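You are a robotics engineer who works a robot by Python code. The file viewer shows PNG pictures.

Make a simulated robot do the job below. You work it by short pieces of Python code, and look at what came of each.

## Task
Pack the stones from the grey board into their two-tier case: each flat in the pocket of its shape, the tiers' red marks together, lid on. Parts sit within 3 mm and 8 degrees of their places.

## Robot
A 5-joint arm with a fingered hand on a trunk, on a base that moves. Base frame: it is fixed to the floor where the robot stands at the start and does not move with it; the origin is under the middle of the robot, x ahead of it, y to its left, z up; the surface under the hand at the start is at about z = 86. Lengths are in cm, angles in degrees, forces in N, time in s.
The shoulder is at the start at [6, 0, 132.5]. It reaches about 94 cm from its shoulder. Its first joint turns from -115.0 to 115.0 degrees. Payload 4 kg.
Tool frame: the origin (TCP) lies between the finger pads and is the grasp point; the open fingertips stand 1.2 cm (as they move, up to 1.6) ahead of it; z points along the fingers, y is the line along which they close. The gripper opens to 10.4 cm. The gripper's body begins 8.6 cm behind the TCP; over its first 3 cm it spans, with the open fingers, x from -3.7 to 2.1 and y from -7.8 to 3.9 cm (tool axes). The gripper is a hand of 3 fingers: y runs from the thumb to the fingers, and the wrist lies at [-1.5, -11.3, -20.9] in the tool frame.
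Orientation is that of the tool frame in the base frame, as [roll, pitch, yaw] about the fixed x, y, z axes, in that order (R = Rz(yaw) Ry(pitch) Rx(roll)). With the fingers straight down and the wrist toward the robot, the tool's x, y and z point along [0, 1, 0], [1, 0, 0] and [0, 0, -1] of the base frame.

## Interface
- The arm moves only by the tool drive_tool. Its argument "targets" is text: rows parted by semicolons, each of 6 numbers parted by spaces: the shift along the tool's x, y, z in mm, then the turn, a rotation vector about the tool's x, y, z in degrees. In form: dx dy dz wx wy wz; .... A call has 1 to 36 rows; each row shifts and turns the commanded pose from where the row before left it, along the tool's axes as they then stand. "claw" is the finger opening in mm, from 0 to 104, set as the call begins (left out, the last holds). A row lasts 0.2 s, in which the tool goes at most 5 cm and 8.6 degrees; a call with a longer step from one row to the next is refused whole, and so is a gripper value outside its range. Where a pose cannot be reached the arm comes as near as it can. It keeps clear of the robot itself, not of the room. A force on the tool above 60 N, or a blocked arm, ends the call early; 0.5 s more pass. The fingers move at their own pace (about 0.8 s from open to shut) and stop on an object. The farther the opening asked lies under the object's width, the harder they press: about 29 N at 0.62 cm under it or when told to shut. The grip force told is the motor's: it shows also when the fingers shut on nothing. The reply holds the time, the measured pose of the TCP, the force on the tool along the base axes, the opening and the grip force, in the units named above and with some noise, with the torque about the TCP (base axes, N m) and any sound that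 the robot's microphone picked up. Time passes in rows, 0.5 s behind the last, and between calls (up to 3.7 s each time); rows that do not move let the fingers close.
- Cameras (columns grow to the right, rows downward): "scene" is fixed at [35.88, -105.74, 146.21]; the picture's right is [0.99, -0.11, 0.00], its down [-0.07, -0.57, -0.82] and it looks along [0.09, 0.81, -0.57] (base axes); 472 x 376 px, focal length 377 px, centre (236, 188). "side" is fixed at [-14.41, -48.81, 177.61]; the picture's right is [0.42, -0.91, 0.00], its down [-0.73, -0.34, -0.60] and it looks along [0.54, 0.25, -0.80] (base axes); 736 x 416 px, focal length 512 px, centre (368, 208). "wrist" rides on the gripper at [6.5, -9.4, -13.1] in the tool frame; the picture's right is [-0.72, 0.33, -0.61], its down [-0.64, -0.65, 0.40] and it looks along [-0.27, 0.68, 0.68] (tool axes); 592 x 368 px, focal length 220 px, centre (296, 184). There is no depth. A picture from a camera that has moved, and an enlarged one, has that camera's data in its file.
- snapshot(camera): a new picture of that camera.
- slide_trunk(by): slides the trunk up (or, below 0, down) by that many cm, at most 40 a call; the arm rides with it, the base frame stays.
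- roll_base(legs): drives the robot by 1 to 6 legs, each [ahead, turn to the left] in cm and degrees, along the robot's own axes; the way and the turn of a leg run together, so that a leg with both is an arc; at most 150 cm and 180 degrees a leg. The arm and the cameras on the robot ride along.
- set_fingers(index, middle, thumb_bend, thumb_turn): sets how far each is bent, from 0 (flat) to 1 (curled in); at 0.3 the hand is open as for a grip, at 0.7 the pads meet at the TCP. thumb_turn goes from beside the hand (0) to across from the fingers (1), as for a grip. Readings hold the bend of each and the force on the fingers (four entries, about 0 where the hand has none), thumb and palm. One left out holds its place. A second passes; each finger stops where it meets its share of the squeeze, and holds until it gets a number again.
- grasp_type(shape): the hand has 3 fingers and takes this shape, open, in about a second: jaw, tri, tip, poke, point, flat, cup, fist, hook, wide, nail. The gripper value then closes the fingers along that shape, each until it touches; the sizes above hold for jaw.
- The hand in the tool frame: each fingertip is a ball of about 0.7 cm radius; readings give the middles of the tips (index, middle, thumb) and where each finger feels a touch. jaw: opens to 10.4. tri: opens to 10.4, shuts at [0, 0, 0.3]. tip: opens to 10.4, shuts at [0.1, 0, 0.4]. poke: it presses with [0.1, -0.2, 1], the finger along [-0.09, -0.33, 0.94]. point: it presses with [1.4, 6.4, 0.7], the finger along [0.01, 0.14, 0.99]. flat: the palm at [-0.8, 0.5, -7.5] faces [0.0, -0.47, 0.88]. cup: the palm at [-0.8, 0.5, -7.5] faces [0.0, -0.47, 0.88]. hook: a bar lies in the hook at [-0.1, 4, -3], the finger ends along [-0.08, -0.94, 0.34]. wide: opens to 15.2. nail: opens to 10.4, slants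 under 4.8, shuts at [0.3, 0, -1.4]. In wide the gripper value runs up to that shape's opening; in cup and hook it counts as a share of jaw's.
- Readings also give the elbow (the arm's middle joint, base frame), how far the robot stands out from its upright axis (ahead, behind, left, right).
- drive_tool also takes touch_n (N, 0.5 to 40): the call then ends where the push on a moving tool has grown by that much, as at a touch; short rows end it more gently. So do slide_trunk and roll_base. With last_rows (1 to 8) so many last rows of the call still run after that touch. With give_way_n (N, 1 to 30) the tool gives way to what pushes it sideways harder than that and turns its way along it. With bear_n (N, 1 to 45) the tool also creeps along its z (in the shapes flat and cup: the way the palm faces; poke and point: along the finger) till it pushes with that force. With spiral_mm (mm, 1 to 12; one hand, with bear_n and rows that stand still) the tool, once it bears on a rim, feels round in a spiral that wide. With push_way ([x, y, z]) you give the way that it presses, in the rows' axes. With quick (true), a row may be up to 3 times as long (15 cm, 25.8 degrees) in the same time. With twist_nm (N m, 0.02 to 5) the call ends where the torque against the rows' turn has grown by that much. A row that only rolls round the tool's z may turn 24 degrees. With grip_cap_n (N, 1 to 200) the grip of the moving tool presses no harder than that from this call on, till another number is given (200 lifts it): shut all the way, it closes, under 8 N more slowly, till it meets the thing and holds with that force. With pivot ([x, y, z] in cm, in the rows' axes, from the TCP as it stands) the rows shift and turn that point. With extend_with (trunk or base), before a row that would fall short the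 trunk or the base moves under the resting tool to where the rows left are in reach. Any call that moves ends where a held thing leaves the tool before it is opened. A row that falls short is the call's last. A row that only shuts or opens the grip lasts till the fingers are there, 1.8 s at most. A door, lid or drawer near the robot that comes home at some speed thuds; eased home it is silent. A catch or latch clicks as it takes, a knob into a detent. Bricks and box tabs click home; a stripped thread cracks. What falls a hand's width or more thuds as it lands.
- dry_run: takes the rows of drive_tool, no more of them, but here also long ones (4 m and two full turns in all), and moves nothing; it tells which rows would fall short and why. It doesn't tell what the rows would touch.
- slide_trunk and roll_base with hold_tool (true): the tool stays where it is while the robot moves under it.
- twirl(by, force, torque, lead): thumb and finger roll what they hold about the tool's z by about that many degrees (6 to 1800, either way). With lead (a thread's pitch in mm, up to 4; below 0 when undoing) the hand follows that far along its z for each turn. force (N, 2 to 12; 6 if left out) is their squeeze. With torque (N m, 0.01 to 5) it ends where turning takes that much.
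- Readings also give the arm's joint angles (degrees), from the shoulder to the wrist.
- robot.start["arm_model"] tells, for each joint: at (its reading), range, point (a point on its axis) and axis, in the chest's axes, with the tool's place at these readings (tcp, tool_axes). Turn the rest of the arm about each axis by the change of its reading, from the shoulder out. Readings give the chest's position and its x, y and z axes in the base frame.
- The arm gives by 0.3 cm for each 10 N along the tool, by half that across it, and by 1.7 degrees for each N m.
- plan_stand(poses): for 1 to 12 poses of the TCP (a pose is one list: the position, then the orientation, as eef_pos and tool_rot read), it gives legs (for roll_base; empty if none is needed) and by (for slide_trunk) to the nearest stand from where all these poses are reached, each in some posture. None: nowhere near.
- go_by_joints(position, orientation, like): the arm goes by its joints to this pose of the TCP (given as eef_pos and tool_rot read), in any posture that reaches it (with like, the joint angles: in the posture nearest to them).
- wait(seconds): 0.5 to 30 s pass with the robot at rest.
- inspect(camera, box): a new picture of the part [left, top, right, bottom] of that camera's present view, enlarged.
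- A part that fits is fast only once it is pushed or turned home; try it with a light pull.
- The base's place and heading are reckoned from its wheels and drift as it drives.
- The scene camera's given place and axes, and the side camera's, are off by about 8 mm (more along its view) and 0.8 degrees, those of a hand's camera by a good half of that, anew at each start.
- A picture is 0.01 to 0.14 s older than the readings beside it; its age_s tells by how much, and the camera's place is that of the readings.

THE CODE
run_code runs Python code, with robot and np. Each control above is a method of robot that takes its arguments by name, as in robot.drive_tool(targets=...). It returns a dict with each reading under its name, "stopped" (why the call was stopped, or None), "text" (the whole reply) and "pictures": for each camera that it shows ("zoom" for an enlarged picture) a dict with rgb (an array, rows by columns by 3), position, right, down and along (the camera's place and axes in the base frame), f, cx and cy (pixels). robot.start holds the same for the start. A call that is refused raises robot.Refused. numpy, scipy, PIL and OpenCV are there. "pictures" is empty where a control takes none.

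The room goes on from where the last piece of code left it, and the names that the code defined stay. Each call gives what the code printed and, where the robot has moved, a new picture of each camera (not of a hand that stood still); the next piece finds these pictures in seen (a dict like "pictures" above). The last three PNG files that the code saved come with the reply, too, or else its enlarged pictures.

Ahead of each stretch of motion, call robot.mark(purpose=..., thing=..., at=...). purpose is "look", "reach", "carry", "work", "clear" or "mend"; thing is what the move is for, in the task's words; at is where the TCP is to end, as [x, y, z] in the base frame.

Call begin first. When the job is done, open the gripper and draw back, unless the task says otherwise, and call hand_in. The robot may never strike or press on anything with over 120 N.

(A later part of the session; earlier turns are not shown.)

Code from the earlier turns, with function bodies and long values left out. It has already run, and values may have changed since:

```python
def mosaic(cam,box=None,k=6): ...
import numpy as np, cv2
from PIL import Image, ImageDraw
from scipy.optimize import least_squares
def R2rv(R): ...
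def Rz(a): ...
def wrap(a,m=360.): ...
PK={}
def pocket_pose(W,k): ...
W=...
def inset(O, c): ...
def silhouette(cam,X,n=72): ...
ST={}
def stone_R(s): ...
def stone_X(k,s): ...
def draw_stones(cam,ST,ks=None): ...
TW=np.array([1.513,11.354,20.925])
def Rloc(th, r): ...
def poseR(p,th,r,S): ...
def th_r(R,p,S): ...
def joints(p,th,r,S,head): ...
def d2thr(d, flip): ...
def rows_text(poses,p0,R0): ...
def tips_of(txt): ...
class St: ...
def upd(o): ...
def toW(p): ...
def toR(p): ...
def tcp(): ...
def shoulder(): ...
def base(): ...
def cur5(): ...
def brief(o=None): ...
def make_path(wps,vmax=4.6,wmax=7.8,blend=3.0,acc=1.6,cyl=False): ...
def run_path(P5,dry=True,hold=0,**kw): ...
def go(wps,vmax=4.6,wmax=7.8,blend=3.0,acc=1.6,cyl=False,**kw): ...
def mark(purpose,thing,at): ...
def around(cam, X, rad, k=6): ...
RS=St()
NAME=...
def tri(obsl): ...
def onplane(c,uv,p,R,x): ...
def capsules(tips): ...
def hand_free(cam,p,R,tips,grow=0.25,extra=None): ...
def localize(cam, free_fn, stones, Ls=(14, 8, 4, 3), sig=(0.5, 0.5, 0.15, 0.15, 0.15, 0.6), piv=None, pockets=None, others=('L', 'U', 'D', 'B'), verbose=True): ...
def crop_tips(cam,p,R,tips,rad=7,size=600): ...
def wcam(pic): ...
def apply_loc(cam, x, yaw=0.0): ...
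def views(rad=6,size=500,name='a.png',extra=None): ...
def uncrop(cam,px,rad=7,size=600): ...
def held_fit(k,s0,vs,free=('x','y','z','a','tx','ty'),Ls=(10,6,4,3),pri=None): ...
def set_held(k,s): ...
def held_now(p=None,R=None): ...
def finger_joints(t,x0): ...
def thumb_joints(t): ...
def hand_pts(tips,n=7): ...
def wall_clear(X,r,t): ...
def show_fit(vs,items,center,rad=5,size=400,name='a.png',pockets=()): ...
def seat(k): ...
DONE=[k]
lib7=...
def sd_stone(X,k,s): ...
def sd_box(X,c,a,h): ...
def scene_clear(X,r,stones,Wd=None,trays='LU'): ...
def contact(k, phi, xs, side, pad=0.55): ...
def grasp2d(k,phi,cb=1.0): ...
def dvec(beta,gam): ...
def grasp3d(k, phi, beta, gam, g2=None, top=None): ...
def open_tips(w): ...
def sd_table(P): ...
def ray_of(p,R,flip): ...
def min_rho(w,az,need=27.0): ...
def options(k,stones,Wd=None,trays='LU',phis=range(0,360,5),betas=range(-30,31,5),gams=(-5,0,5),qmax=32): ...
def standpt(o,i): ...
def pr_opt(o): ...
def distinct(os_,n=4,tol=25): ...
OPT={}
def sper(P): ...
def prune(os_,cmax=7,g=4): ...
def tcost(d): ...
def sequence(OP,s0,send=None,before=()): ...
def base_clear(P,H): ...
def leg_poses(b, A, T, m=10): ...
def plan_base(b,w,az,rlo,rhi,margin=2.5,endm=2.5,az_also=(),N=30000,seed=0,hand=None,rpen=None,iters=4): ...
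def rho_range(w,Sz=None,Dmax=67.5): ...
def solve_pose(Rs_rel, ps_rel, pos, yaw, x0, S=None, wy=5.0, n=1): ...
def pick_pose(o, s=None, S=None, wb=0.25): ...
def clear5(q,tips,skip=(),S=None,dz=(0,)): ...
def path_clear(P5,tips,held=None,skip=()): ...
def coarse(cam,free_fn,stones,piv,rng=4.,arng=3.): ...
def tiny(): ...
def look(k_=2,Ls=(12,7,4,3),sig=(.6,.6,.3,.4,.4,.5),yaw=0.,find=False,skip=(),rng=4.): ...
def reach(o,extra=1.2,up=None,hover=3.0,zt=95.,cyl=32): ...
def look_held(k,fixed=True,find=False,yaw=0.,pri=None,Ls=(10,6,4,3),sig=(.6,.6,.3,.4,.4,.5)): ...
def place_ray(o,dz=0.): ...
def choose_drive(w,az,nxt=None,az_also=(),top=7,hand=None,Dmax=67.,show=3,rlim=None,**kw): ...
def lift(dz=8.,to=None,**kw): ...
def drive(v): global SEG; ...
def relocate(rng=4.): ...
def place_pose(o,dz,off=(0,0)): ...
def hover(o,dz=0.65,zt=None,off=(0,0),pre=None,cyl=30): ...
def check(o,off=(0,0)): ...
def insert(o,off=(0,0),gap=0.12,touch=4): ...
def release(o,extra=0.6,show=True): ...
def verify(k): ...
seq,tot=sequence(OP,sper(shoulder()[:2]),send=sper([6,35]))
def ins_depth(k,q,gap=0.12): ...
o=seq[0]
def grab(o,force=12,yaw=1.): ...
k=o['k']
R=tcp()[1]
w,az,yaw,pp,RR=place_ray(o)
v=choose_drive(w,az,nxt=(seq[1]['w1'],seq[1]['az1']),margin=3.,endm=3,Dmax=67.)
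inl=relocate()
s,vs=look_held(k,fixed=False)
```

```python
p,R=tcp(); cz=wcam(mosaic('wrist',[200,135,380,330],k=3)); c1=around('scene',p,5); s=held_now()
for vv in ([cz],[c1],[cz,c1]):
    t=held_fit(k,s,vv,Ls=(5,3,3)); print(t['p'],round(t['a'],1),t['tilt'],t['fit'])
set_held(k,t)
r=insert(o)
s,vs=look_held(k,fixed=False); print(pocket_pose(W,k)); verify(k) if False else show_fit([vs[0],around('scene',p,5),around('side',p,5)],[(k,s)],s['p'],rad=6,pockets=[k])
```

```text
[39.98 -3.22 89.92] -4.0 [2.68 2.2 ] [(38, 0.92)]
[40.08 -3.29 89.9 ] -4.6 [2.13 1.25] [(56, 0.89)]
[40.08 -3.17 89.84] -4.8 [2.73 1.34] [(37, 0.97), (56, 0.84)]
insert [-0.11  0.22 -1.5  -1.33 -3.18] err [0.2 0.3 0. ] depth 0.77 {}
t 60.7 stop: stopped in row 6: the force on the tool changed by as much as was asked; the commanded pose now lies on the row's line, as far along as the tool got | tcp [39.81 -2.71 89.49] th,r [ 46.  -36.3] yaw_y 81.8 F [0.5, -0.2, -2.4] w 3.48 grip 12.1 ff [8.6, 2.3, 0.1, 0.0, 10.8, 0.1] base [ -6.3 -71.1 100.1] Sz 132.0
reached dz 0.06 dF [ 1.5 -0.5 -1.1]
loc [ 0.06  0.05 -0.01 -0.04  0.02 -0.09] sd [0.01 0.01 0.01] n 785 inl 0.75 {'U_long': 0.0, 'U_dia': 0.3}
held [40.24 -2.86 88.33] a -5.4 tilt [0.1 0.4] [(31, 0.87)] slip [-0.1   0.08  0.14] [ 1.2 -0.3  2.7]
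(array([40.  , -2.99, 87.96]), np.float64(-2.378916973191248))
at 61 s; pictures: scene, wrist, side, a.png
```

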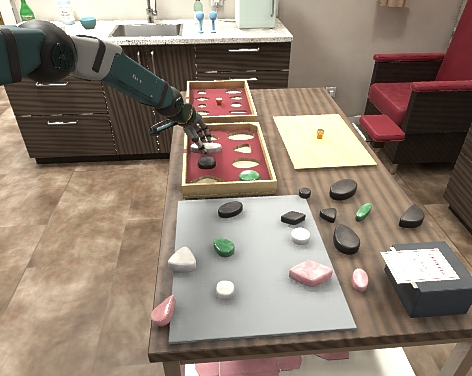

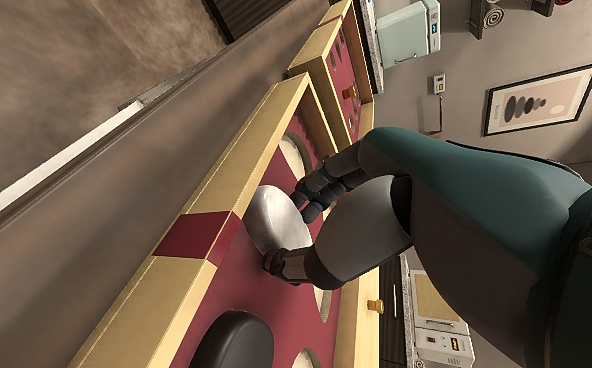

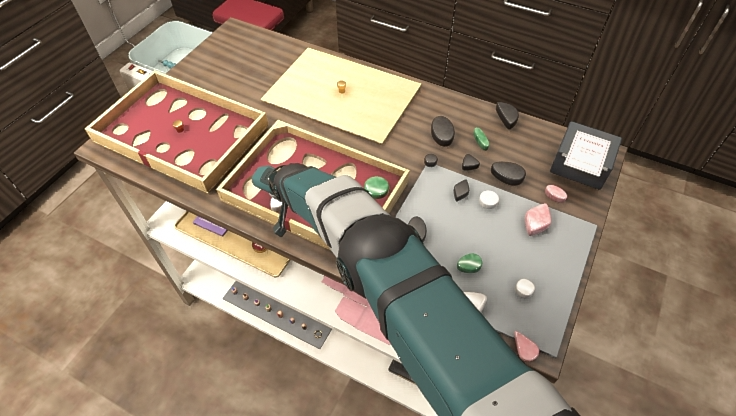

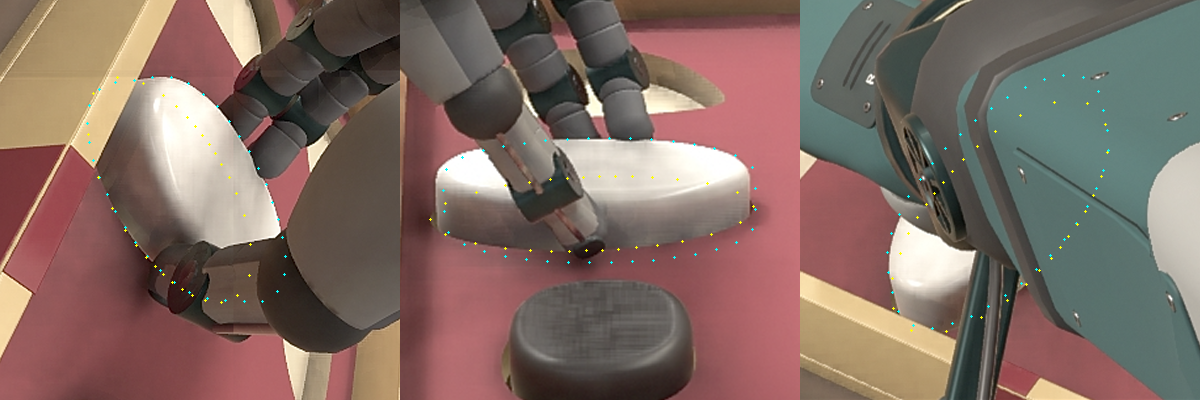

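```python
src=lib7[lib7.index('def grasp3d'):lib7.index('def open_tips')].replace('lim+.1-z[0],lim+.4-z[1]','lim+.05-z[0],lim+.15-z[1]'); exec(src)
release(o,show=False); lift(9); verify(k); look(yaw=1.)
for kk in ['L_dia','L_half','L_egg','L_tri','L_oval']: OPT[kk]=options(kk,dict(ST),phis=range(0,360,5),betas=range(-25,26,5),gams=(-4,0,4))
OPT['L_half']=[x for x in OPT['L_half'] if x['w']<6]
OP={kk:prune(OPT[kk]) for kk in OPT if kk not in DONE}
seq,tot=sequence(OP,sper(shoulder()[:2]),send=sper([6,35])); print(tot)
for x in seq: pr_opt(x)
for x in distinct(OPT['L_half'],6,8): pr_opt(x)
```

```text
t 61.7 stop: None | tcp [39.89 -2.64 89.46] th,r [ 46.  -36.3] yaw_y 81.8 F [0.9, -0.2, 0.3] w 4.84 grip 0.0 ff [0.0, 0.0, 0.1, 0.0, 0.0, 0.0] base [ -6.3 -71.  100.1] Sz 132.0
t 63.4 stop: None | tcp [39.77 -2.57 98.55] th,r [ 46.  -36.2] yaw_y 81.8 F [-1.0, 0.8, 0.0] w 4.89 grip 0.1 ff [0.0, 0.0, 0.0, 0.0, 0.0, 0.1] base [ -6.3 -71.  100.1] Sz 132.0
loc [ 0.1  -0.1  -0.14  0.09 -0.04 -0.02] sd [0.01 0.01 0.01] n 1276 inl 0.94 {'U_ell': 0.0}
42.67239556721445
L_half c5.7 phi250 b20 g0 q18 du0.1 w4.8 ins0.55 f01 az86/43 r42/66 m4.67(U_long)/0.48(wallL) S [ 82. -95.] [  2. -31.]
L_tri c1.6 phi245 b-10 g0 q5 du0.1 w5.3 ins0.71 f10 az-23/16 r46/38 m4.41(U_sq)/0.45(wallL) S [  3. -34.] [  3. -19.]
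L_oval c2.8 phi305 b-10 g0 q18 du0.1 w6.3 ins0.71 f00 az-10/-44 r60/50 m3.15(U_long)/0.22(wallL) S [  3. -17.] [ 6. 47.]
L_dia c1.3 phi65 b-10 g0 q4 du0.1 w5.0 ins0.71 f00 az71/76 r27/62 m4.12(U_round)/0.09(wallL) S [ 47. -93.] [ 23. -92.]
L_egg c1.8 phi300 b-10 g0 q14 du-0.1 w5.8 ins0.71 f00 az42/-49 r52/54 m3.70(U_long)/0.75(L_round) S [ 22. -91.] [ 5. 37.]
L_half c5.7 phi250 b20 g0 q18 du0.1 w4.8 ins0.55 f01 az86/43 r42/66 m4.67(U_long)/0.48(wallL) S [ 82. -95.] [  2. -31.]
L_half c7.9 phi245 b25 g0 q23 du0.1 w5.0 ins0.41 f01 az76/33 r42/59 m4.70(U_long)/0.71(wallL) S [ 72. -94.] [  3. -21.]
L_half c9.8 phi230 b20 g0 q31 du-0.4 w5.9 ins0.55 f01 az66/23 r46/52 m6.43(U_long)/0.65(wallL) S [ 63. -94.] [  3. -11.]
L_half c19.4 phi55 b10 g-4 q30 du0.1 w5.1 ins0.58 f10 az83/41 r68/37 m7.16(U_long)/-0.38(wallL) S [ 80. -95.] [  3. -28.]
L_half c24.1 phi65 b10 g-4 q25 du0.1 w4.7 ins0.61 f10 az93/51 r67/48 m6.67(U_long)/-0.60(wallL) S [ 90. -95.] [  2. -42.]
L_half c25.8 phi80 b15 g-4 q10 du0.1 w4.3 ins0.54 f10 az103/60 r66/64 m6.05(U_long)/-0.73(wallL) S [ 99. -92.] [  1. -62.]
at 63 s; pictures: scene, wrist, side, a.png
```

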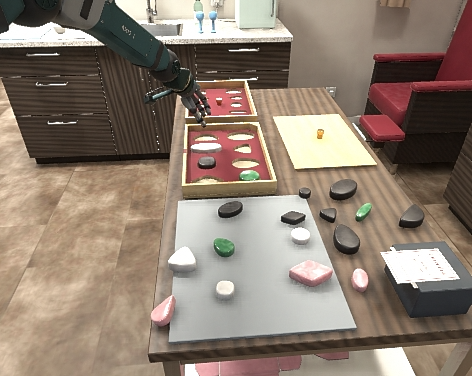

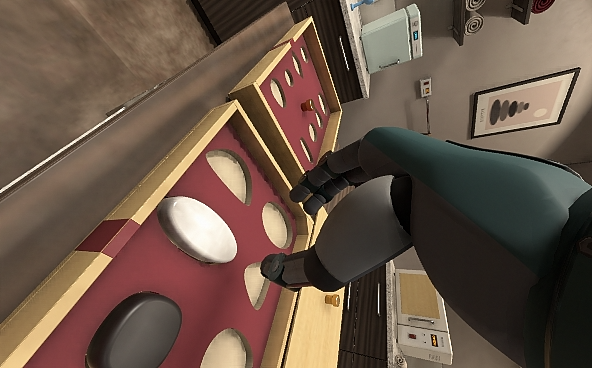

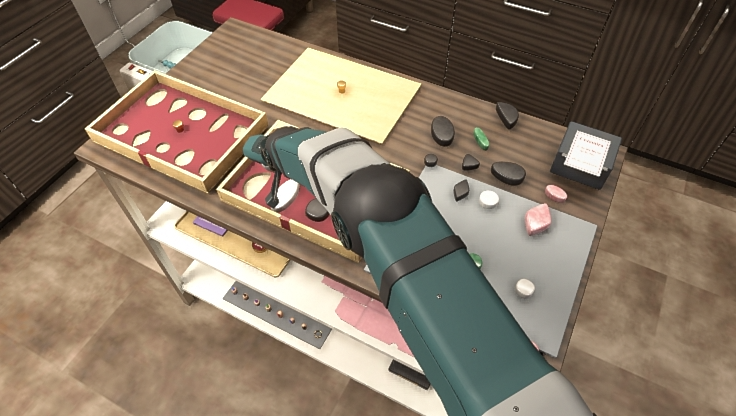

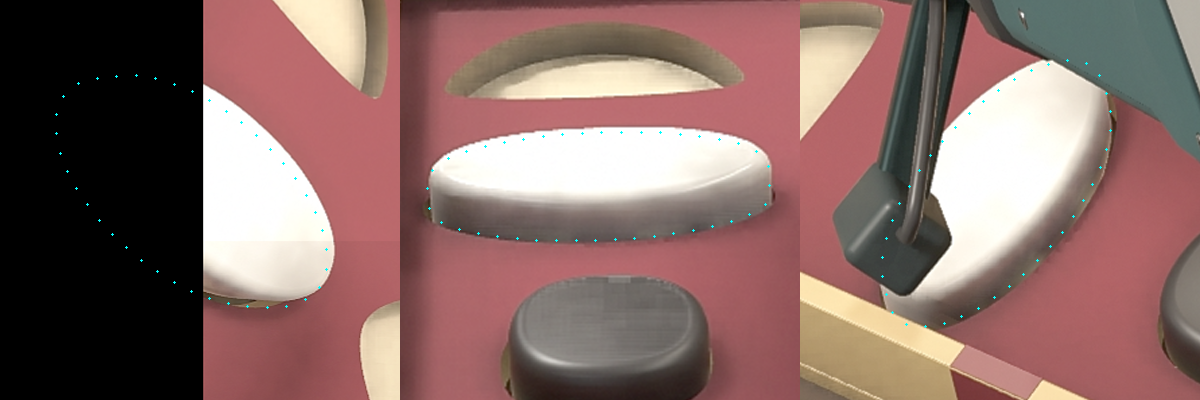

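```python
o=seq[0]; k=o['k']
for ph in (245,250,255,260):
    for x in options(k,dict(ST),phis=[ph],betas=(15,20,25),gams=(0,)):
        if x['f1']==0: pr_opt(x); print('   ',np.round(x['d']),x['z'].round(2))
v=choose_drive(o['w1'],o['az1'],nxt=(o['w2'],o['az2'],120),margin=3.5,endm=3.0); tiny()
```

```text
L_half c5.8 phi245 b15 g0 q23 du0.1 w5.0 ins0.69 f01 az86/44 r42/64 m5.05(U_long)/0.60(wallL) S [ 83. -94.] [  3. -31.]
    [-6. 25. 19.] [1.47 1.91 1.71]
L_half c6.3 phi245 b20 g0 q23 du0.1 w5.0 ins0.55 f01 az81/38 r42/61 m4.91(U_long)/0.65(wallL) S [ 78. -94.] [  3. -25.]
    [-6. 25. 19.] [1.33 1.91 1.61]
L_half c7.9 phi245 b25 g0 q23 du0.1 w5.0 ins0.41 f01 az76/33 r42/59 m4.70(U_long)/0.71(wallL) S [ 72. -94.] [  3. -21.]
    [-6. 25. 19.] [1.19 1.91 1.52]
L_half c5.7 phi250 b20 g0 q18 du0.1 w4.8 ins0.55 f01 az86/43 r42/66 m4.67(U_long)/0.48(wallL) S [ 82. -95.] [  2. -31.]
    [-3. 20. 15.] [1.33 1.91 1.61]
L_half c6.6 phi250 b25 g0 q18 du0.1 w4.8 ins0.41 f01 az81/38 r41/62 m4.49(U_long)/0.52(wallL) S [ 77. -94.] [  3. -26.]
    [-3. 20. 15.] [1.19 1.91 1.52]
L_half c7.6 phi255 b25 g0 q14 du0.1 w4.6 ins0.41 f01 az86/43 r40/67 m4.34(U_long)/0.35(wallL) S [ 82. -94.] [  2. -32.]
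    [-2. 15. 13.] [1.19 1.91 1.52]
157 380 [[-50.0, 75.0], [-60.0, -10.0]] [  87. -113.  165.] rho 58.5 of 62.6
155 384 [[-46.0, 69.0], [-64.0, 4.0]] [  87. -112.  173.] rho 58.4 of 62.6
165 393 [[-59.0, 85.0], [-52.0, -35.0]] [  86. -115.  150.] rho 58.8 of 62.6
at 63 s; pictures: z.png
```

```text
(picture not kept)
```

```python
mark('reach',NAME[k],ST[k]['p']+[0,0,1]); r=drive(v); inl=relocate(); tiny()
q,g=pick_pose(o); print(q,g['beta'],g['phi'],cur5())
```

```text
odo [  87.5 -109.7  167.3] planned [  86.9 -113.2  165. ] t 70.0 stop None
coarse [-1.   0.5] 0.75 score 195 med 81 n 756
loc [ 0.07  0.11  0.09 -0.13  0.08  0.33] sd [0.02 0.01 0.02] n 305 inl 0.97 {}
base [  87.3 -111.7  166.1] clear 10.8
[ 86.86 -40.56  88.01  41.3  -30.93] 19.828475303090997 250.03834897902652 [ 43.59 -42.01  98.4   46.17 -36.23]
at 70 s; pictures: scene, wrist, side, z.png
```

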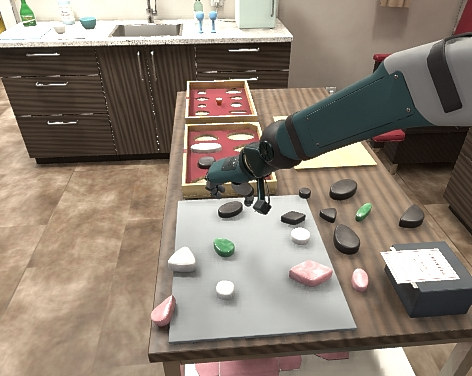

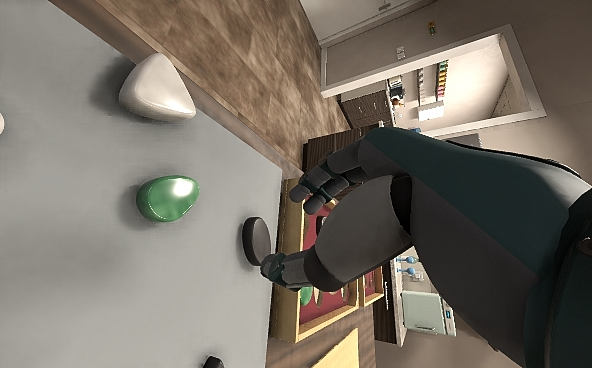

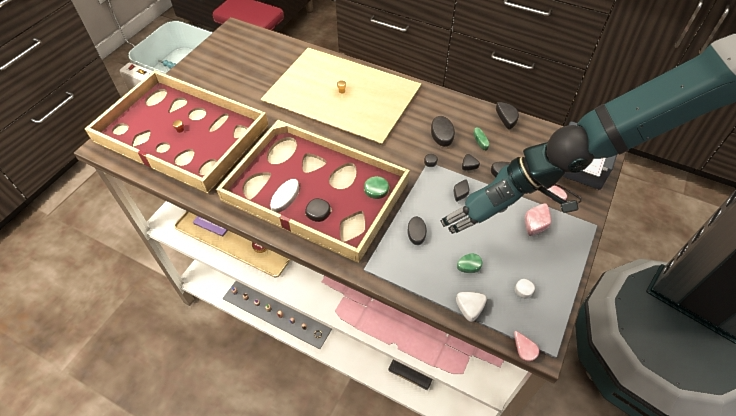

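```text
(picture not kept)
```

```python
op=g['w']+1.2; R=poseR(q[:3],q[3],q[4],shoulder())[0]; camp=q[:3]+R@[6.5,-9.4,-13.1]; print(camp,scene_clear(camp[None],np.array([2.5]),{}))
hi=q.copy(); hi[2]+=3.4+12
P5=make_path([hi],cyl=32); print(path_clear(P5,open_tips(op)))
mark('reach',NAME[k],q); RS.claw=round(op*10); run_path(P5,claw=RS.claw); brief()
r=upd(robot.slide_trunk(by=-12)); brief()
grab(o)
```

```text
[ 80.21 -53.04  98.13] {'box': np.float64(2.4915052022532285), 'card': np.float64(3.5534058880101647)}
{}
t 73.0 stop: None | tcp [ 86.82 -40.58 103.37] th,r [ 41.3 -31. ] yaw_y 110.4 F [0.4, 0.4, -0.7] w 6.0 grip 0.0 ff [0.1, 0.1, 0.0, 0.0, 0.0, 0.0] base [  87.3 -111.7  166.1] Sz 131.9
t 75.0 stop: None | tcp [ 86.84 -40.41  91.42] th,r [ 41.3 -31. ] yaw_y 110.4 F [-0.6, -0.1, 0.0] w 6.0 grip 0.0 ff [0.0, 0.1, 0.1, 0.0, 0.1, 0.0] base [  87.3 -111.8  166.1] Sz 119.9
loc [-0.15 -0.12  0.03 -0.08  0.14  0.21] sd [0.01 0.01 0.02] n 403 inl 0.92 {}
corr [ 0.17 -0.03 -3.45 -0.07  0.22] phi 250 beta 19.7 gam -0.0 {'L_half': 0.54}
t 76.2 stop: None | tcp [ 86.95 -40.63  88.15] th,r [ 41.3 -30.7] yaw_y 110.1 F [1.1, -0.7, 0.0] w 6.0 grip 0.0 ff [0.1, 0.1, 0.0, 0.1, 0.0, 0.0] base [  87.5 -111.9  166.3] Sz 119.9
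t 77.3 stop: None | tcp [ 86.91 -40.58  88.19] th,r [ 41.3 -30.7] yaw_y 110.2 F [-0.7, 0.7, 0.3] w 4.29 grip 9.5 ff [0.9, 0.1, 0.0, 0.0, 0.6, 0.0] base [  87.5 -111.9  166.3] Sz 119.9
tips [[0.61, 2.39, 0.44], [-1.07, 2.96, 0.34], [-0.04, -3.33, 0.29]] touch [[0.4, 1.86, 0.46], None, [0.12, -2.59, 0.24]]
loc [-0.11  0.05 -0.19 -0.09  0.18 -0.1 ] sd [0.02 0.04 0.03] n 276 inl 0.91 {}
held [ 87.22 -40.71  87.25] a -140.2 tilt [ 0.  -0.5] [(38, 1.0), (37, 0.84), (40, 0.97)] slip [-0.12 -0.15 -0.18] [ 0.3 -0.4  0.3]
moved [-0.01 -0.07  0.03] turned -0.4
at 77 s; pictures: scene, wrist, side, a.png
```

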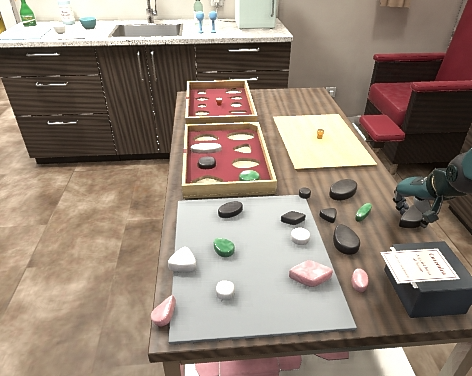

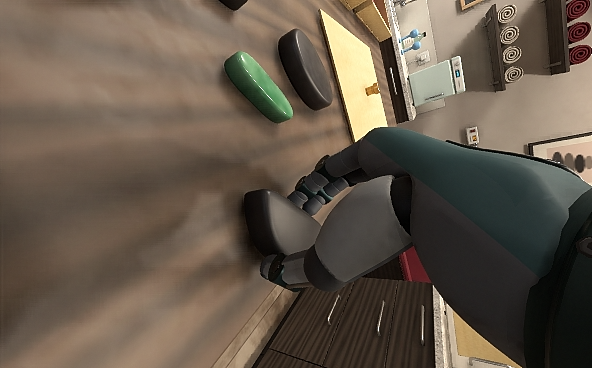

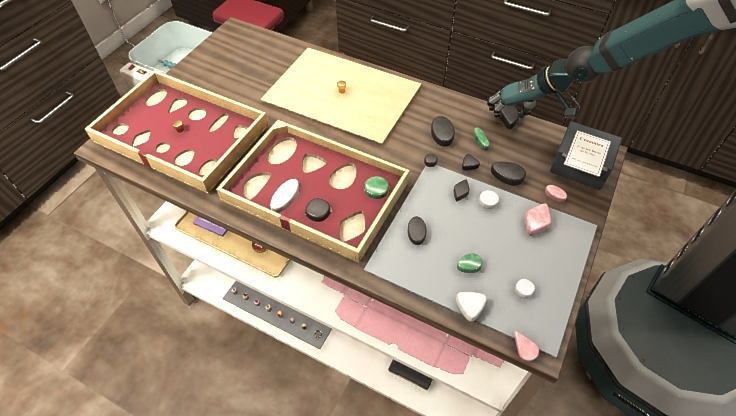

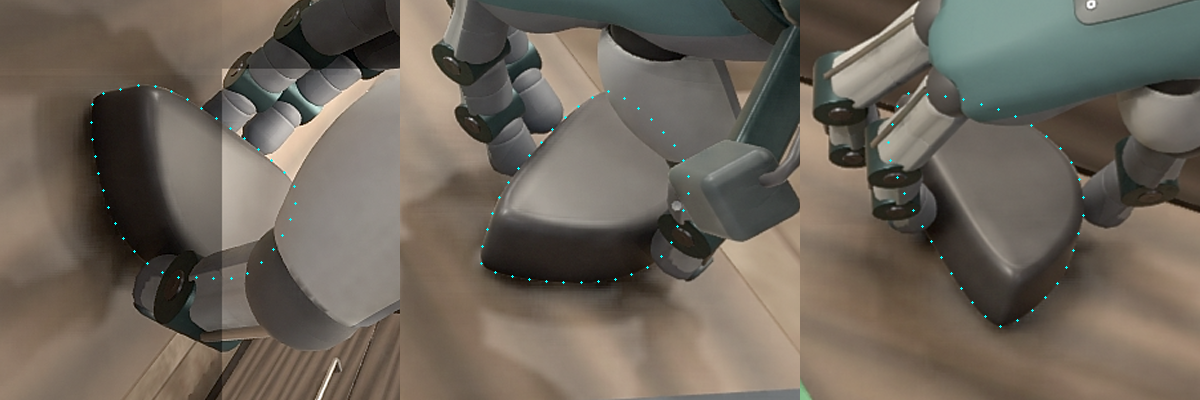

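```python
r=upd(robot.drive_tool(targets='0 0 0 0 0 0; 0 0 0 0 0 0')); brief(); print(RS.tips.tolist(),r.get('touch'))
s,vs=look_held(k); 
if min(r['finger forces'][4],sum(r['finger forces'][:2]))>7:
    w,az,yaw,pp,RR=place_ray(o); mark('carry',NAME[k],pp); lift(12); s,vs=look_held(k)
    w,az,yaw,pp,RR=place_ray(o); print(az,min_rho(w,az,27.5),rho_range(w))
show_fit(vs,[(k,s)],s['p'],rad=6)
```

```text
t 78.0 stop: None | tcp [ 86.82 -40.57  87.98] th,r [ 41.3 -30.7] yaw_y 110.2 F [-0.1, -0.1, -0.7] w 3.98 grip 12.0 ff [6.9, 3.7, 0.0, 0.1, 11.3, 0.1] base [  87.4 -111.8  166.3] Sz 119.9
[[0.6, 2.19, 0.39], [-1.07, 2.88, 0.42], [0.03, -2.97, 0.27]] [[0.48, 1.88, 0.51], [-1.19, 2.33, 0.6], [0.15, -2.46, 0.28]]
loc [ 0.    0.01 -0.01 -0.11  0.19 -0.11] sd [0.02 0.04 0.03] n 281 inl 0.90 {}
held [ 87.22 -40.67  87.26] a -141.8 tilt [-0.4 -0.7] [(36, 0.97), (36, 0.92), (37, 0.97)] slip [-0.01  0.07 -0.03] [ 0.9 -0.1  1.4]
t 79.8 stop: None | tcp [ 86.64 -40.52  99.85] th,r [ 41.3 -30.6] yaw_y 110.2 F [0.1, 0.0, -0.8] w 3.96 grip 11.6 ff [7.5, 3.0, 0.1, 0.0, 11.0, 0.0] base [  87.4 -111.8  166.3] Sz 119.9
loc [ 0.17 -0.08  0.17 -0.16  0.01 -0.12] sd [0.02 0.02 0.03] n 652 inl 0.88 {'L_oval': 0.2, 'U_tear': 0.1}
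held [ 87.31 -40.66  99.31] a -144.8 tilt [1.1 0.9] [(33, 0.94), (40, 0.75), (31, 0.74)] slip [-0.11  0.    0.03] [-0.8  0.9  3.5]
47.58137722085857 70.5 (np.float64(28.75396892412883), np.float64(66.78926938273725))
at 80 s; pictures: scene, wrist, side, a.png
```

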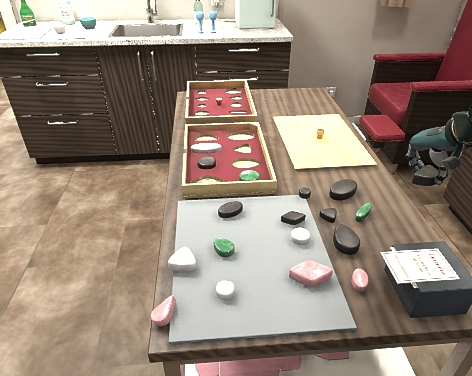

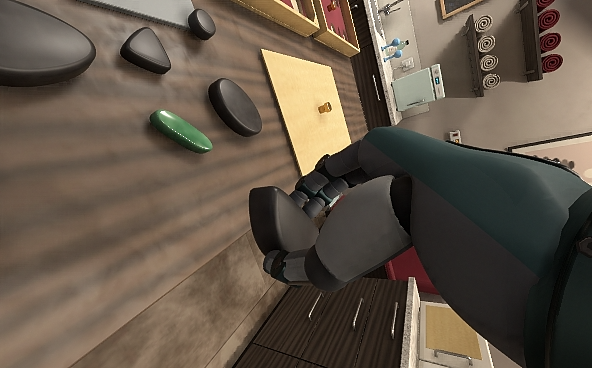

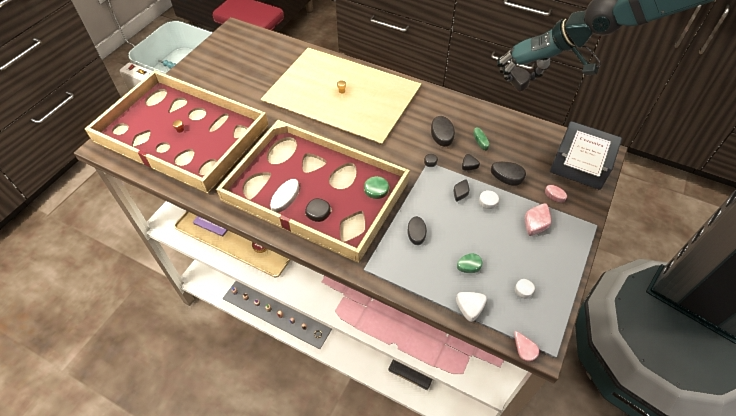

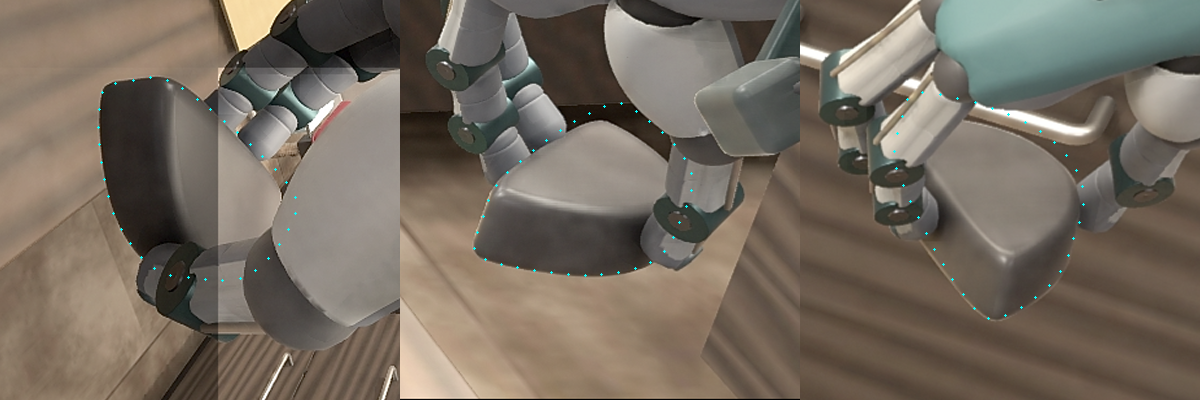

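```python
def refit(k,vs,spread=8):
    s0=held_now(); p,R=tcp(); ey=R[:,1]; res=[]
    for t in (0,-spread,spread,-2*spread,2*spread):
        s=dict(s0); s['tilt']=s0['tilt']+t*ey[:2]
        s=held_fit(k,s,vs,Ls=(9,5,3),pri=dict(tx=8,ty=8)); sc=sum(n*f for n,f in s['fit']); res.append((sc,s))
    return max(res,key=lambda r:r[0])[1]
s=refit(k,vs); print(s); set_held(k,s); show_fit(vs,[(k,s)],s['p'],rad=6)
p,R=tcp(); print('tips in stone',((p+RS.tips@R.T-s['p'])@stone_R(s)).round(2).tolist(),RS.o.get('touch'))
w,az,yaw,pp,RR=place_ray(o); print(az,min_rho(w,az,27.5),rho_range(w))
```

```text
{'p': array([ 87.23, -40.58,  99.05]), 'a': np.float64(-142.87029699469736), 'h': 2.27, 'c': 0.165, 'rho': 0.41, 'tilt': array([-4.14,  4.85]), 'fit': [(38, 0.89), (43, 0.93), (45, 0.96)]}
tips in stone [[0.17, -2.51, 0.38], [-1.38, -2.51, 1.21], [1.22, 2.62, 0.54]] [[0.51, 1.89, 0.42], [-1.3, 2.4, 0.78], [-0.07, -2.37, 0.29]]
42.12621160673615 67.5 (np.float64(28.58358452694088), np.float64(66.61463539523726))
at 80 s; pictures: a.png
```

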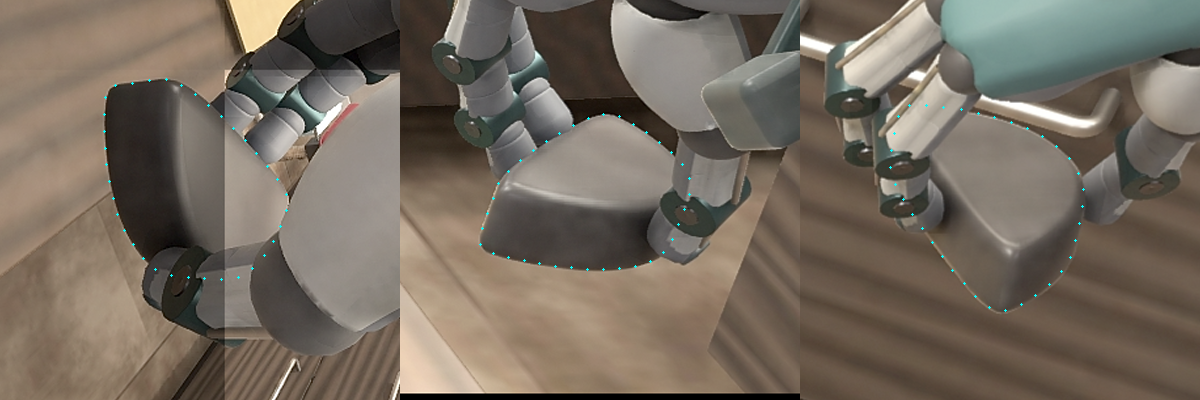

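```python
def look_held(k,fixed=True,find=False,yaw=0.,sig=(.6,.6,.3,.4,.4,.5),loc=True):
    if loc:
        cz,inl=look(find=find,yaw=yaw,sig=sig); assert inl>0.55
    p,R=tcp(); cz=wcam(mosaic('wrist',[200,140,395,330],k=3)); vs=[cz]
    if fixed: vs+=[around('scene',p,4.5),around('side',p,4.5)]
    s=refit(k,vs,6)
    good=[i for i,(n,f) in enumerate(s['fit']) if f>0.4]
    if len(s['fit'])==len(vs) and 0<len(good)<len(vs): s=refit(k,[vs[i] for i in good],6)
    old=RS.held; set_held(k,s)
    print('held',s['p'].round(2),'a %.1f'%s['a'],'tilt',s['tilt'].round(1),s['fit'],'slip',(RS.held['p']-old['p']).round(2),R2rv(RS.held['R']@old['R'].T).round(1))
    return s,vs
def what_if(o,S):
    k=o['k']; pc,pa=pocket_pose(W,k); yaw=place_ray(o)[2]; h=RS.held
    q,e=solve_pose(h['R'],h['p'],pc+[0,0,ST[k]['h']/2-.5],yaw,np.clip(d2thr(h['R']@[0,0,-1.],o['f2']),[-79,-169],[79,169]),S=S,n=PK[k]['n'])
    print('q',q.round(1),'err',e.round(1),clear5(q,RS.tips+np.array([[0,.15,0],[0,.15,0],[0,-.15,0]]),skip=[k],S=S,dz=(0,.5,1)),{a:round(float(b),1) for a,b in joints(q[:3],q[3],q[4],S,0).items()}); return q
for S_ in ([2,-24,119.9],[2,-27,119.9],[2,-30,119.9]): q=what_if(o,np.array(S_))
S_=np.array([2,-27,119.9]); q=what_if(o,S_); R,az=poseR(q[:3],q[3],q[4],S_); w=q[:3]-R@TW
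v=choose_drive(w,az,nxt=None,az_also=(-25,),margin=3.5,endm=2.8,Dmax=67.6); tiny()
```

```text
q [ 40.8   5.1  89.5 -45.  133.5] err [ 5.9  3.6 -0.3] {'wallL': 0.61} {'q1': -35.1, 'q2': 69.3, 'q4': 60.6, 'q6': 95.2, 'q7': 133.5, 'D': 63.7}
q [ 40.8   5.2  89.5 -45.7 137.7] err [ 3.1  2.3 -0.2] {'wallL': 0.51} {'q1': -38.2, 'q2': 73.5, 'q4': 51.8, 'q6': 100.4, 'q7': 137.7, 'D': 65.7}
q [ 40.8   5.2  89.5 -45.9 141.7] err [ 0.8  0.6 -0. ] {'wallL': 0.4} {'q1': -41.1, 'q2': 78.9, 'q4': 40.7, 'q6': 106.3, 'q7': 141.7, 'D': 67.7}
q [ 40.8   5.2  89.5 -45.7 137.7] err [ 3.1  2.3 -0.2] {'wallL': 0.51} {'q1': -38.2, 'q2': 73.5, 'q4': 51.8, 'q6': 100.4, 'q7': 137.7, 'D': 65.7}
242 242 [[14.0, 28.0], [95.0, -76.0], [47.0, -69.0]] [ -3. -33.  50.] rho 66.6 of 66.6
244 244 [[17.0, 27.0], [102.0, -83.0], [38.0, -67.0]] [ -4. -32.  43.] rho 66.6 of 66.6
251 251 [[15.0, 28.0], [114.0, -90.0], [35.0, -74.0]] [ -2. -29.  30.] rho 63.5 of 66.6
at 80 s; pictures: z.png
```

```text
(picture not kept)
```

```python
def part(v,i0,i1):
    legs=v['legs'][i0:i1]; P,H=leg_poses(base(),legs[None,:,0],legs[None,:,1],20)
    return dict(legs=legs,end=np.r_[P[0,-1],wrap(H[0,-1])],minclear=float(base_clear(P,H).min()))
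def last_leg(w,az,leg,rho,endm=2.3,az_also=()):
    # trims one leg so that the shoulder lands on the wanted line
    b=base(); u=np.array([np.cos(np.radians(az)),np.sin(np.radians(az))])
    def f(x):
        P,H=leg_poses(b,x[None,:1],x[None,1:],12); h=np.radians(H[0,-1]); d=w[:2]-P[0,-1]-6*np.array([np.cos(h),np.sin(h)]); c=base_clear(P,H)[0]
        return np.r_[(d[0]*u[1]-d[1]*u[0])*1.0,(d@u-rho)*.4,3*np.maximum(0,endm-c),(x-leg)*.02,[max(0,abs(wrap(H[0,-1]-a))-105) for a in (az,)+tuple(az_also)]]
    so=least_squares(f,np.array(leg,float)); v=part(dict(legs=so.x[None]),0,1); print('last leg',so.x.round(1),'miss %.1f drho %.1f'%(so.fun[0],so.fun[1]/.4),'minclear %.1f'%v['minclear']); return v
mark('carry',NAME[k],q)
v1=part(v,0,2); print(v1); drive(v1); inl=relocate(); assert inl>0.7
s,vs=look_held(k,fixed=False,loc=False)
v2=last_leg(w,az,v['legs'][2],v['rho'],az_also=(-25,)); tiny()
```

```text
{'legs': array([[ 14.38,  28.15],
       [ 95.34, -75.79]]), 'end': array([ -7.93, -76.7 , 118.62]), 'minclear': 4.574578657631336}
odo [ -8.7 -78.7 117.8] planned [ -7.9 -76.7 118.6] t 86.7 stop None
coarse [-1.5   0.25] 1.5 score 701 med 410 n 1044
loc [-0.23 -0.14  0.15 -0.05  0.02 -0.44] sd [0.01 0.01 0.01] n 1067 inl 0.96 {}
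base [ -8.8 -77.5 119.7] clear 5.6
held [ 42.79 -28.34  99.16] a 171.8 tilt [0.2 9.3] [(39, 1.0)] slip [ 0.05 -0.03 -0.14] [ 1.   2.5 -1.6]
last leg [ 48.4 -72.4] miss 0.0 drho 0.0 minclear 3.7
at 87 s; pictures: scene, wrist, side, z.png
```

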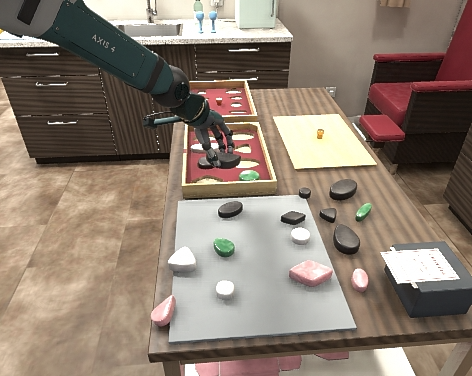

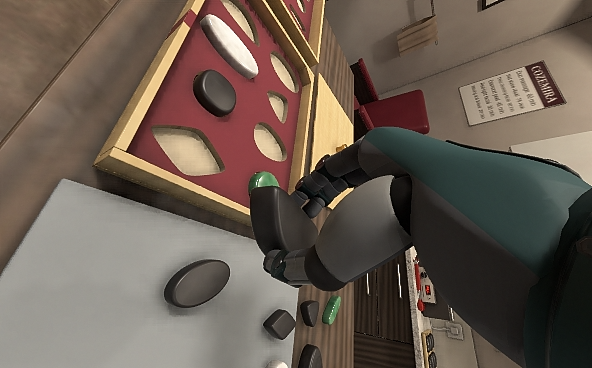

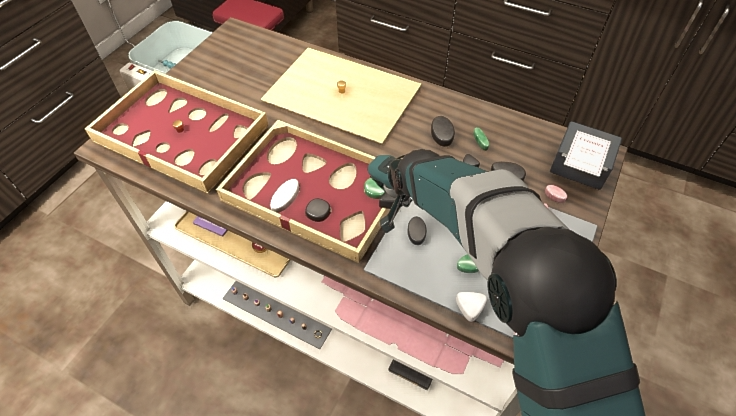

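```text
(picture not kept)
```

```python
drive(v2); inl=relocate(); assert inl>0.7
s,vs=look_held(k,fixed=False,loc=False)
q=what_if(o,shoulder()); top=q.copy(); top[2]=97.5; hi=q.copy(); hi[2]=93.6
P5=make_path([top,hi],vmax=4,wmax=7,cyl=40); print(len(P5),path_clear(P5,RS.tips,RS.held),[round(joints(a[:3],a[3],a[4],shoulder(),0)['q6']) for a in P5[::3]])
run_path(P5); brief(); check(o)
```

```text
odo [ -3.5 -32.6  43.5] planned [ -3.6 -32.6  47.2] t 90.7 stop None
coarse [-0.5 -0.5] -0.75 score 86 med 22 n 108
loc [ 0.11 -0.09 -0.08 -0.13  0.17 -0.15] sd [0.04 0.03 0.03] n 150 inl 1.00 {}
base [ -3.5 -32.2  46.3] clear 3.9
held [ 58.55 -67.63  99.14] a 96.8 tilt [12.1  1.2] [(38, 1.0)] slip [ 0.01 -0.01  0.02] [0.3 3.2 1.8]
q [ 40.8   5.2  89.4 -49.7 136.4] err [ 0.4  0.3 -0. ] {'wallL': 0.25} {'q1': -38.1, 'q2': 84.1, 'q4': 32.2, 'q6': 113.4, 'q7': 136.4, 'D': 68.7}
24 {} [10, 19, 29, 41, 54, 70, 90, 115]
t 96.0 stop: None | tcp [40.73  5.33 93.95] th,r [-49.8 136.4] yaw_y -108.4 F [-0.1, -0.2, -1.6] w 3.63 grip 12.0 ff [8.8, 1.0, 0.1, 0.1, 9.9, 0.1] base [ -3.5 -32.2  46.3] Sz 119.9
loc [ 0.08 -0.52 -0.09  0.11 -0.03  0.12] sd [0.01 0.   0.01] n 616 inl 0.92 {'Brim': 0.5}
numpy/_core/fromnumeric.py:3860: RuntimeWarning: Mean of empty slice.
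  return _methods._mean(a, axis=axis, dtype=dtype,
numpy/_core/_methods.py:144: RuntimeWarning: invalid value encountered in scalar divide
  ret = ret.dtype.type(ret / rcount)
held [40.27  5.02 92.82] a -3.9 tilt [-0.6 -7.2] [(39, 1.0), (61, 0.8)] slip [0.06 0.09 0.27] [2.4 7.4 0.9]
to pocket [0.07 0.44] yaw 1.6
at 96 s; pictures: scene, wrist, side, a.png
```

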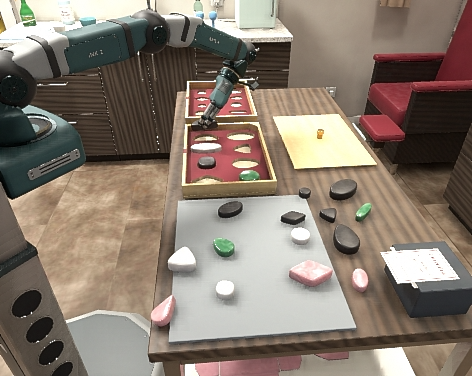

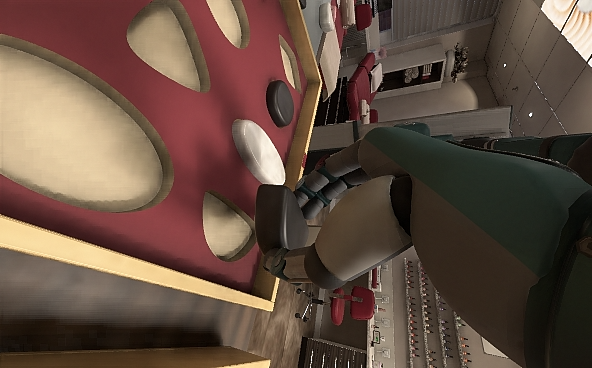

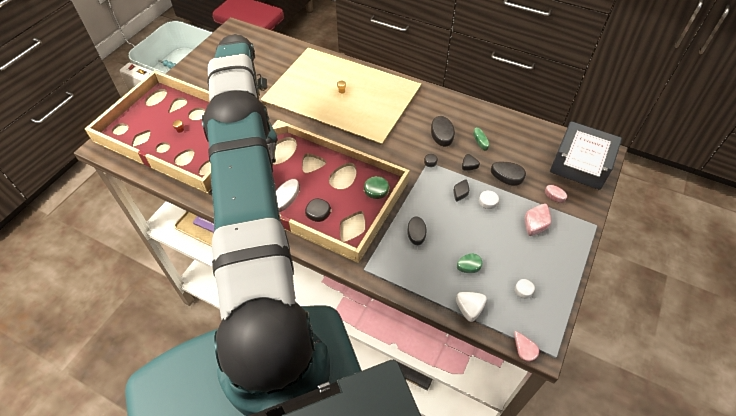

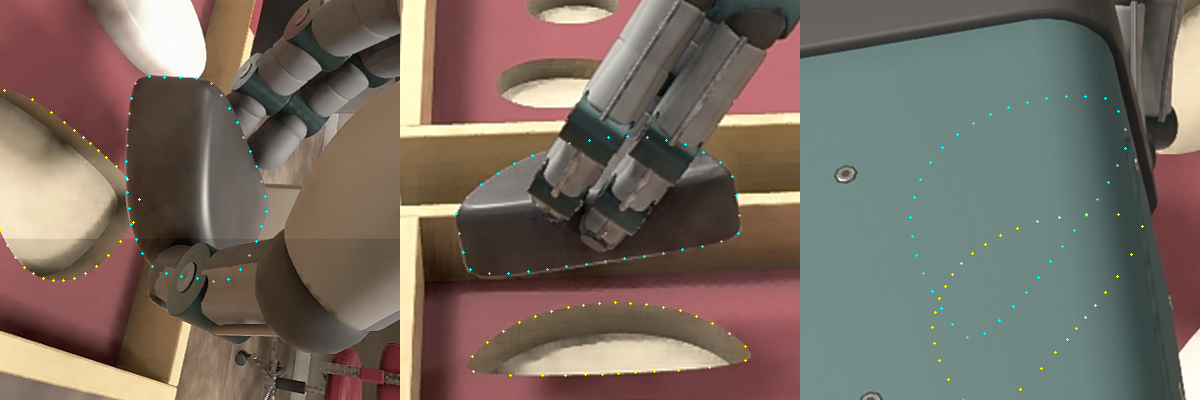

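```python
def solve_pose(Rs_rel,ps_rel,pos,yaw,x0,S=None,wy=5.,n=1,lim=None):
    S=shoulder() if S is None else S
    def f(x):
        p=np.array(pos,float)
        for _ in range(3): R=poseR(p,x[0],x[1],S)[0]; p=pos-R@ps_rel
        Q=R@Rs_rel; e=R2rv(Q@Rz(-yaw)) if n else np.r_[np.degrees(np.cross([0,0,1],Q[:,2]))[:2],0]
        return p,e
    def r(x):
        p,e=f(x); J=joints(p,x[0],x[1],S,0)
        return np.r_[e*[1,1,wy],3*max(0,J['q6']-112.5),20*max(0,J['D']-68.4)]
    so=least_squares(r,x0,bounds=([-80,-170],[80,170])); p,e=f(so.x)
    return np.r_[p,so.x],e
def place_pose(o,dz,off=(0,0)):
    k=o['k']; pc,pa=pocket_pose(W,k); yaw=place_ray(o)[2]; h=RS.held; low=ST[k]['h']/2-.3
    x0=d2thr(h['R']@[0,0,-1.],o['f2'])
    return solve_pose(h['R'],h['p']-h['R'][:,2]*low,pc+[off[0],off[1],.3+dz],yaw,np.clip(x0,[-79,-169],[79,169]),n=PK[k]['n'])
q,e=place_pose(o,0.9); d,zb=ins_depth(k,q); print(q,e,d,zb,joints(q[:3],q[3],q[4],shoulder(),0),clear5(q,RS.tips,skip=[k],dz=(0,-.5,-1,-d)))
mid=q.copy(); mid[2]=cur5()[2]-1.0
P5=make_path([mid,q],vmax=1.3,acc=.7,blend=.6); print(path_clear(P5,RS.tips,RS.held))
run_path(P5); brief(); s=check(o)
```

```text
[ 40.79   5.2   91.03 -48.64 133.92] [ 1.76 -6.91  0.14] 1.4419988183014578 0.41199881830145557 {'q1': np.float64(-38.357439792854876), 'q2': np.float64(81.10343801837055), 'q4': np.float64(34.96852578856727), 'q6': np.float64(112.5673754820356), 'q7': np.float64(133.92239706751153), 'D': np.float64(68.43194229397926)} {'wallL': 0.55}
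{'wallL': 0.85}
t 97.0 stop: None | tcp [40.75  5.08 91.02] th,r [-48.3 134. ] yaw_y -106.7 F [-0.7, 0.3, -1.3] w 3.71 grip 12.3 ff [9.5, 0.7, 0.1, 0.0, 10.1, 0.0] base [ -3.4 -32.7  46.3] Sz 119.9
loc [ 0.    0.08  0.02 -0.04  0.04  0.09] sd [0.01 0.   0.01] n 516 inl 0.93 {}
held [40.23  5.37 89.99] a -2.7 tilt [ 0.9 -7.6] [(38, 1.0), (61, 0.98)] slip [0.02 0.02 0.  ] [-0.4  0.6  0.8]
to pocket [0.12 0.08] yaw 0.4
at 97 s; pictures: scene, wrist, side, a.png
```

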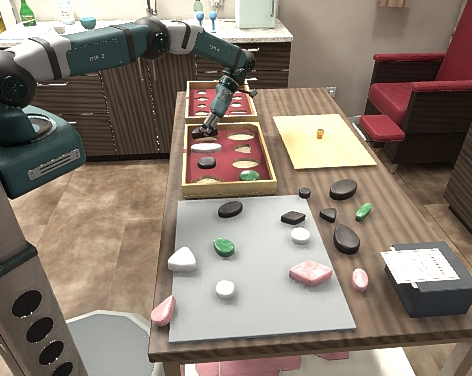

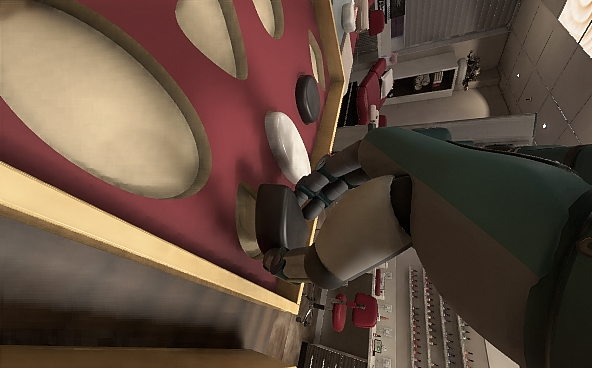

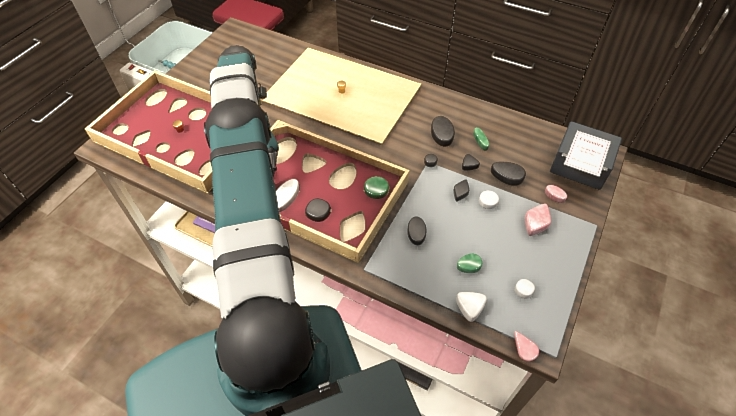

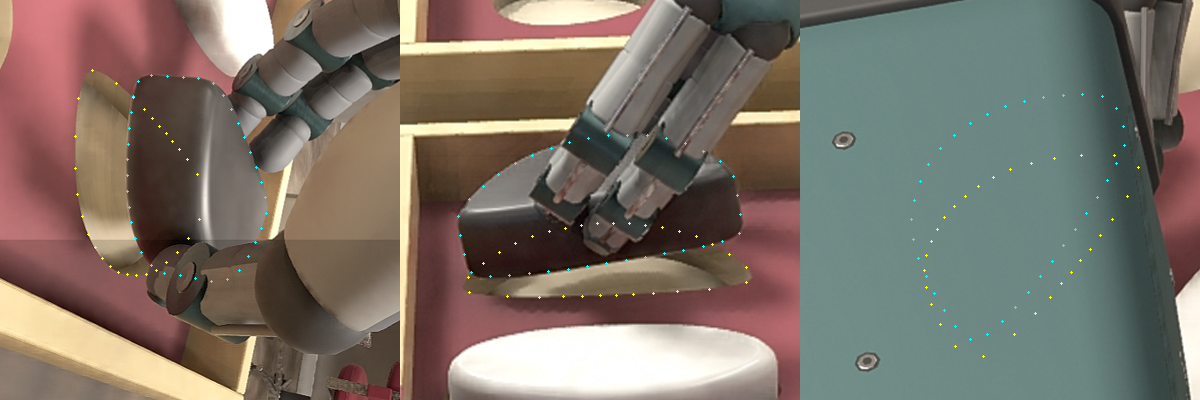

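```python
def insert(o,off=(0,0),gap=0.12,touch=4):
    k=o['k']; c=cur5(); q,e=place_pose(o,0.25,off); d,zb=ins_depth(k,q,gap); q2=q.copy(); q2[2]-=d
    if zb<0.15: q[2]+=0.15-zb
    q[2]=min(q[2],c[2])
    print('insert',(q2-c).round(2),'err',e.round(1),'depth %.2f'%(d-zb),clear5(q2,RS.tips,skip=[k]))
    F0=np.array(RS.o['contact_force'])
    r=go([q,q2],vmax=0.4,wmax=2,acc=0.4,blend=0.15,touch_n=touch); r['stopped']=r['stopped'] and 'touch'; brief(); RS.qin=q2; RS.short=tcp()[0][2]-q2[2]
    print('reached dz %.2f'%RS.short,'dF',(np.array(r['contact_force'])-F0).round(1)); return r
def verify(k):
    p,R=tcp(); c=ST[k]['p']; cw_=wcam(robot.snapshot(camera='wrist')['pictures']['wrist']); uv=cw_.proj(c); rr=min(90,6*220/np.linalg.norm(c-cw_.p))
    uv=np.clip(uv,[20,20],[570,350])
    vs=[wcam(mosaic('wrist',[uv[0]-rr,uv[1]-rr,uv[0]+rr,uv[1]+rr],k=3)),around('scene',c,4.5),around('side',c,4.5)]
    show_fit(vs,[],c,rad=5.5); im=np.array(Image.open('a.png')); size=400
    s=ST[k]; V=stone_X(k,s); top=V[V[:,2]>W[k[0]+'in']]
    for i,cam in enumerate(vs):
        uv=cam.proj(c); sc=size/(2*5.5*cam.f/((c-cam.p)@cam.R[:,2]))
        o_=inset(PK[k]['O'],s['c']); ring=np.c_[o_,np.zeros(len(o_))]@stone_R(s).T+[c[0],c[1],W[k[0]+'in']]
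        for P in silhouette(cam,np.vstack([top,ring]),40)[0]: cv2.circle(im,tuple(((P-uv)*sc+size/2+[i*size,0]).astype(int)),1,(0,255,255),-1)
    Image.fromarray(im).save('a.png')
import warnings; warnings.filterwarnings('ignore')
r=insert(o,off=(0.05,0))
if RS.short<0.3: release(o,extra=0.4)
```

```text
insert [ 0.08  0.05 -1.43 -0.02 -0.98] err [ 1.6 -7.1  0.1] depth 1.03 {'wallL': 0.52}
t 98.5 stop: None | tcp [40.84  5.14 89.39] th,r [-48.6 133.1] yaw_y -106.1 F [0.4, -0.1, -1.4] w 3.65 grip 12.3 ff [9.1, 0.9, 0.0, 0.0, 9.9, 0.1] base [ -3.4 -32.6  46.3] Sz 119.9
reached dz -0.22 dF [ 1.1 -0.4 -0.1]
t 99.7 stop: None | tcp [40.84  5.15 89.37] th,r [-48.6 133.1] yaw_y -106.1 F [0.8, -0.3, -0.7] w 5.37 grip 0.1 ff [0.0, 0.0, 0.1, 0.0, 0.1, 0.0] base [ -3.4 -32.6  46.3] Sz 119.9
at 100 s; pictures: scene, wrist, side, a.png
```

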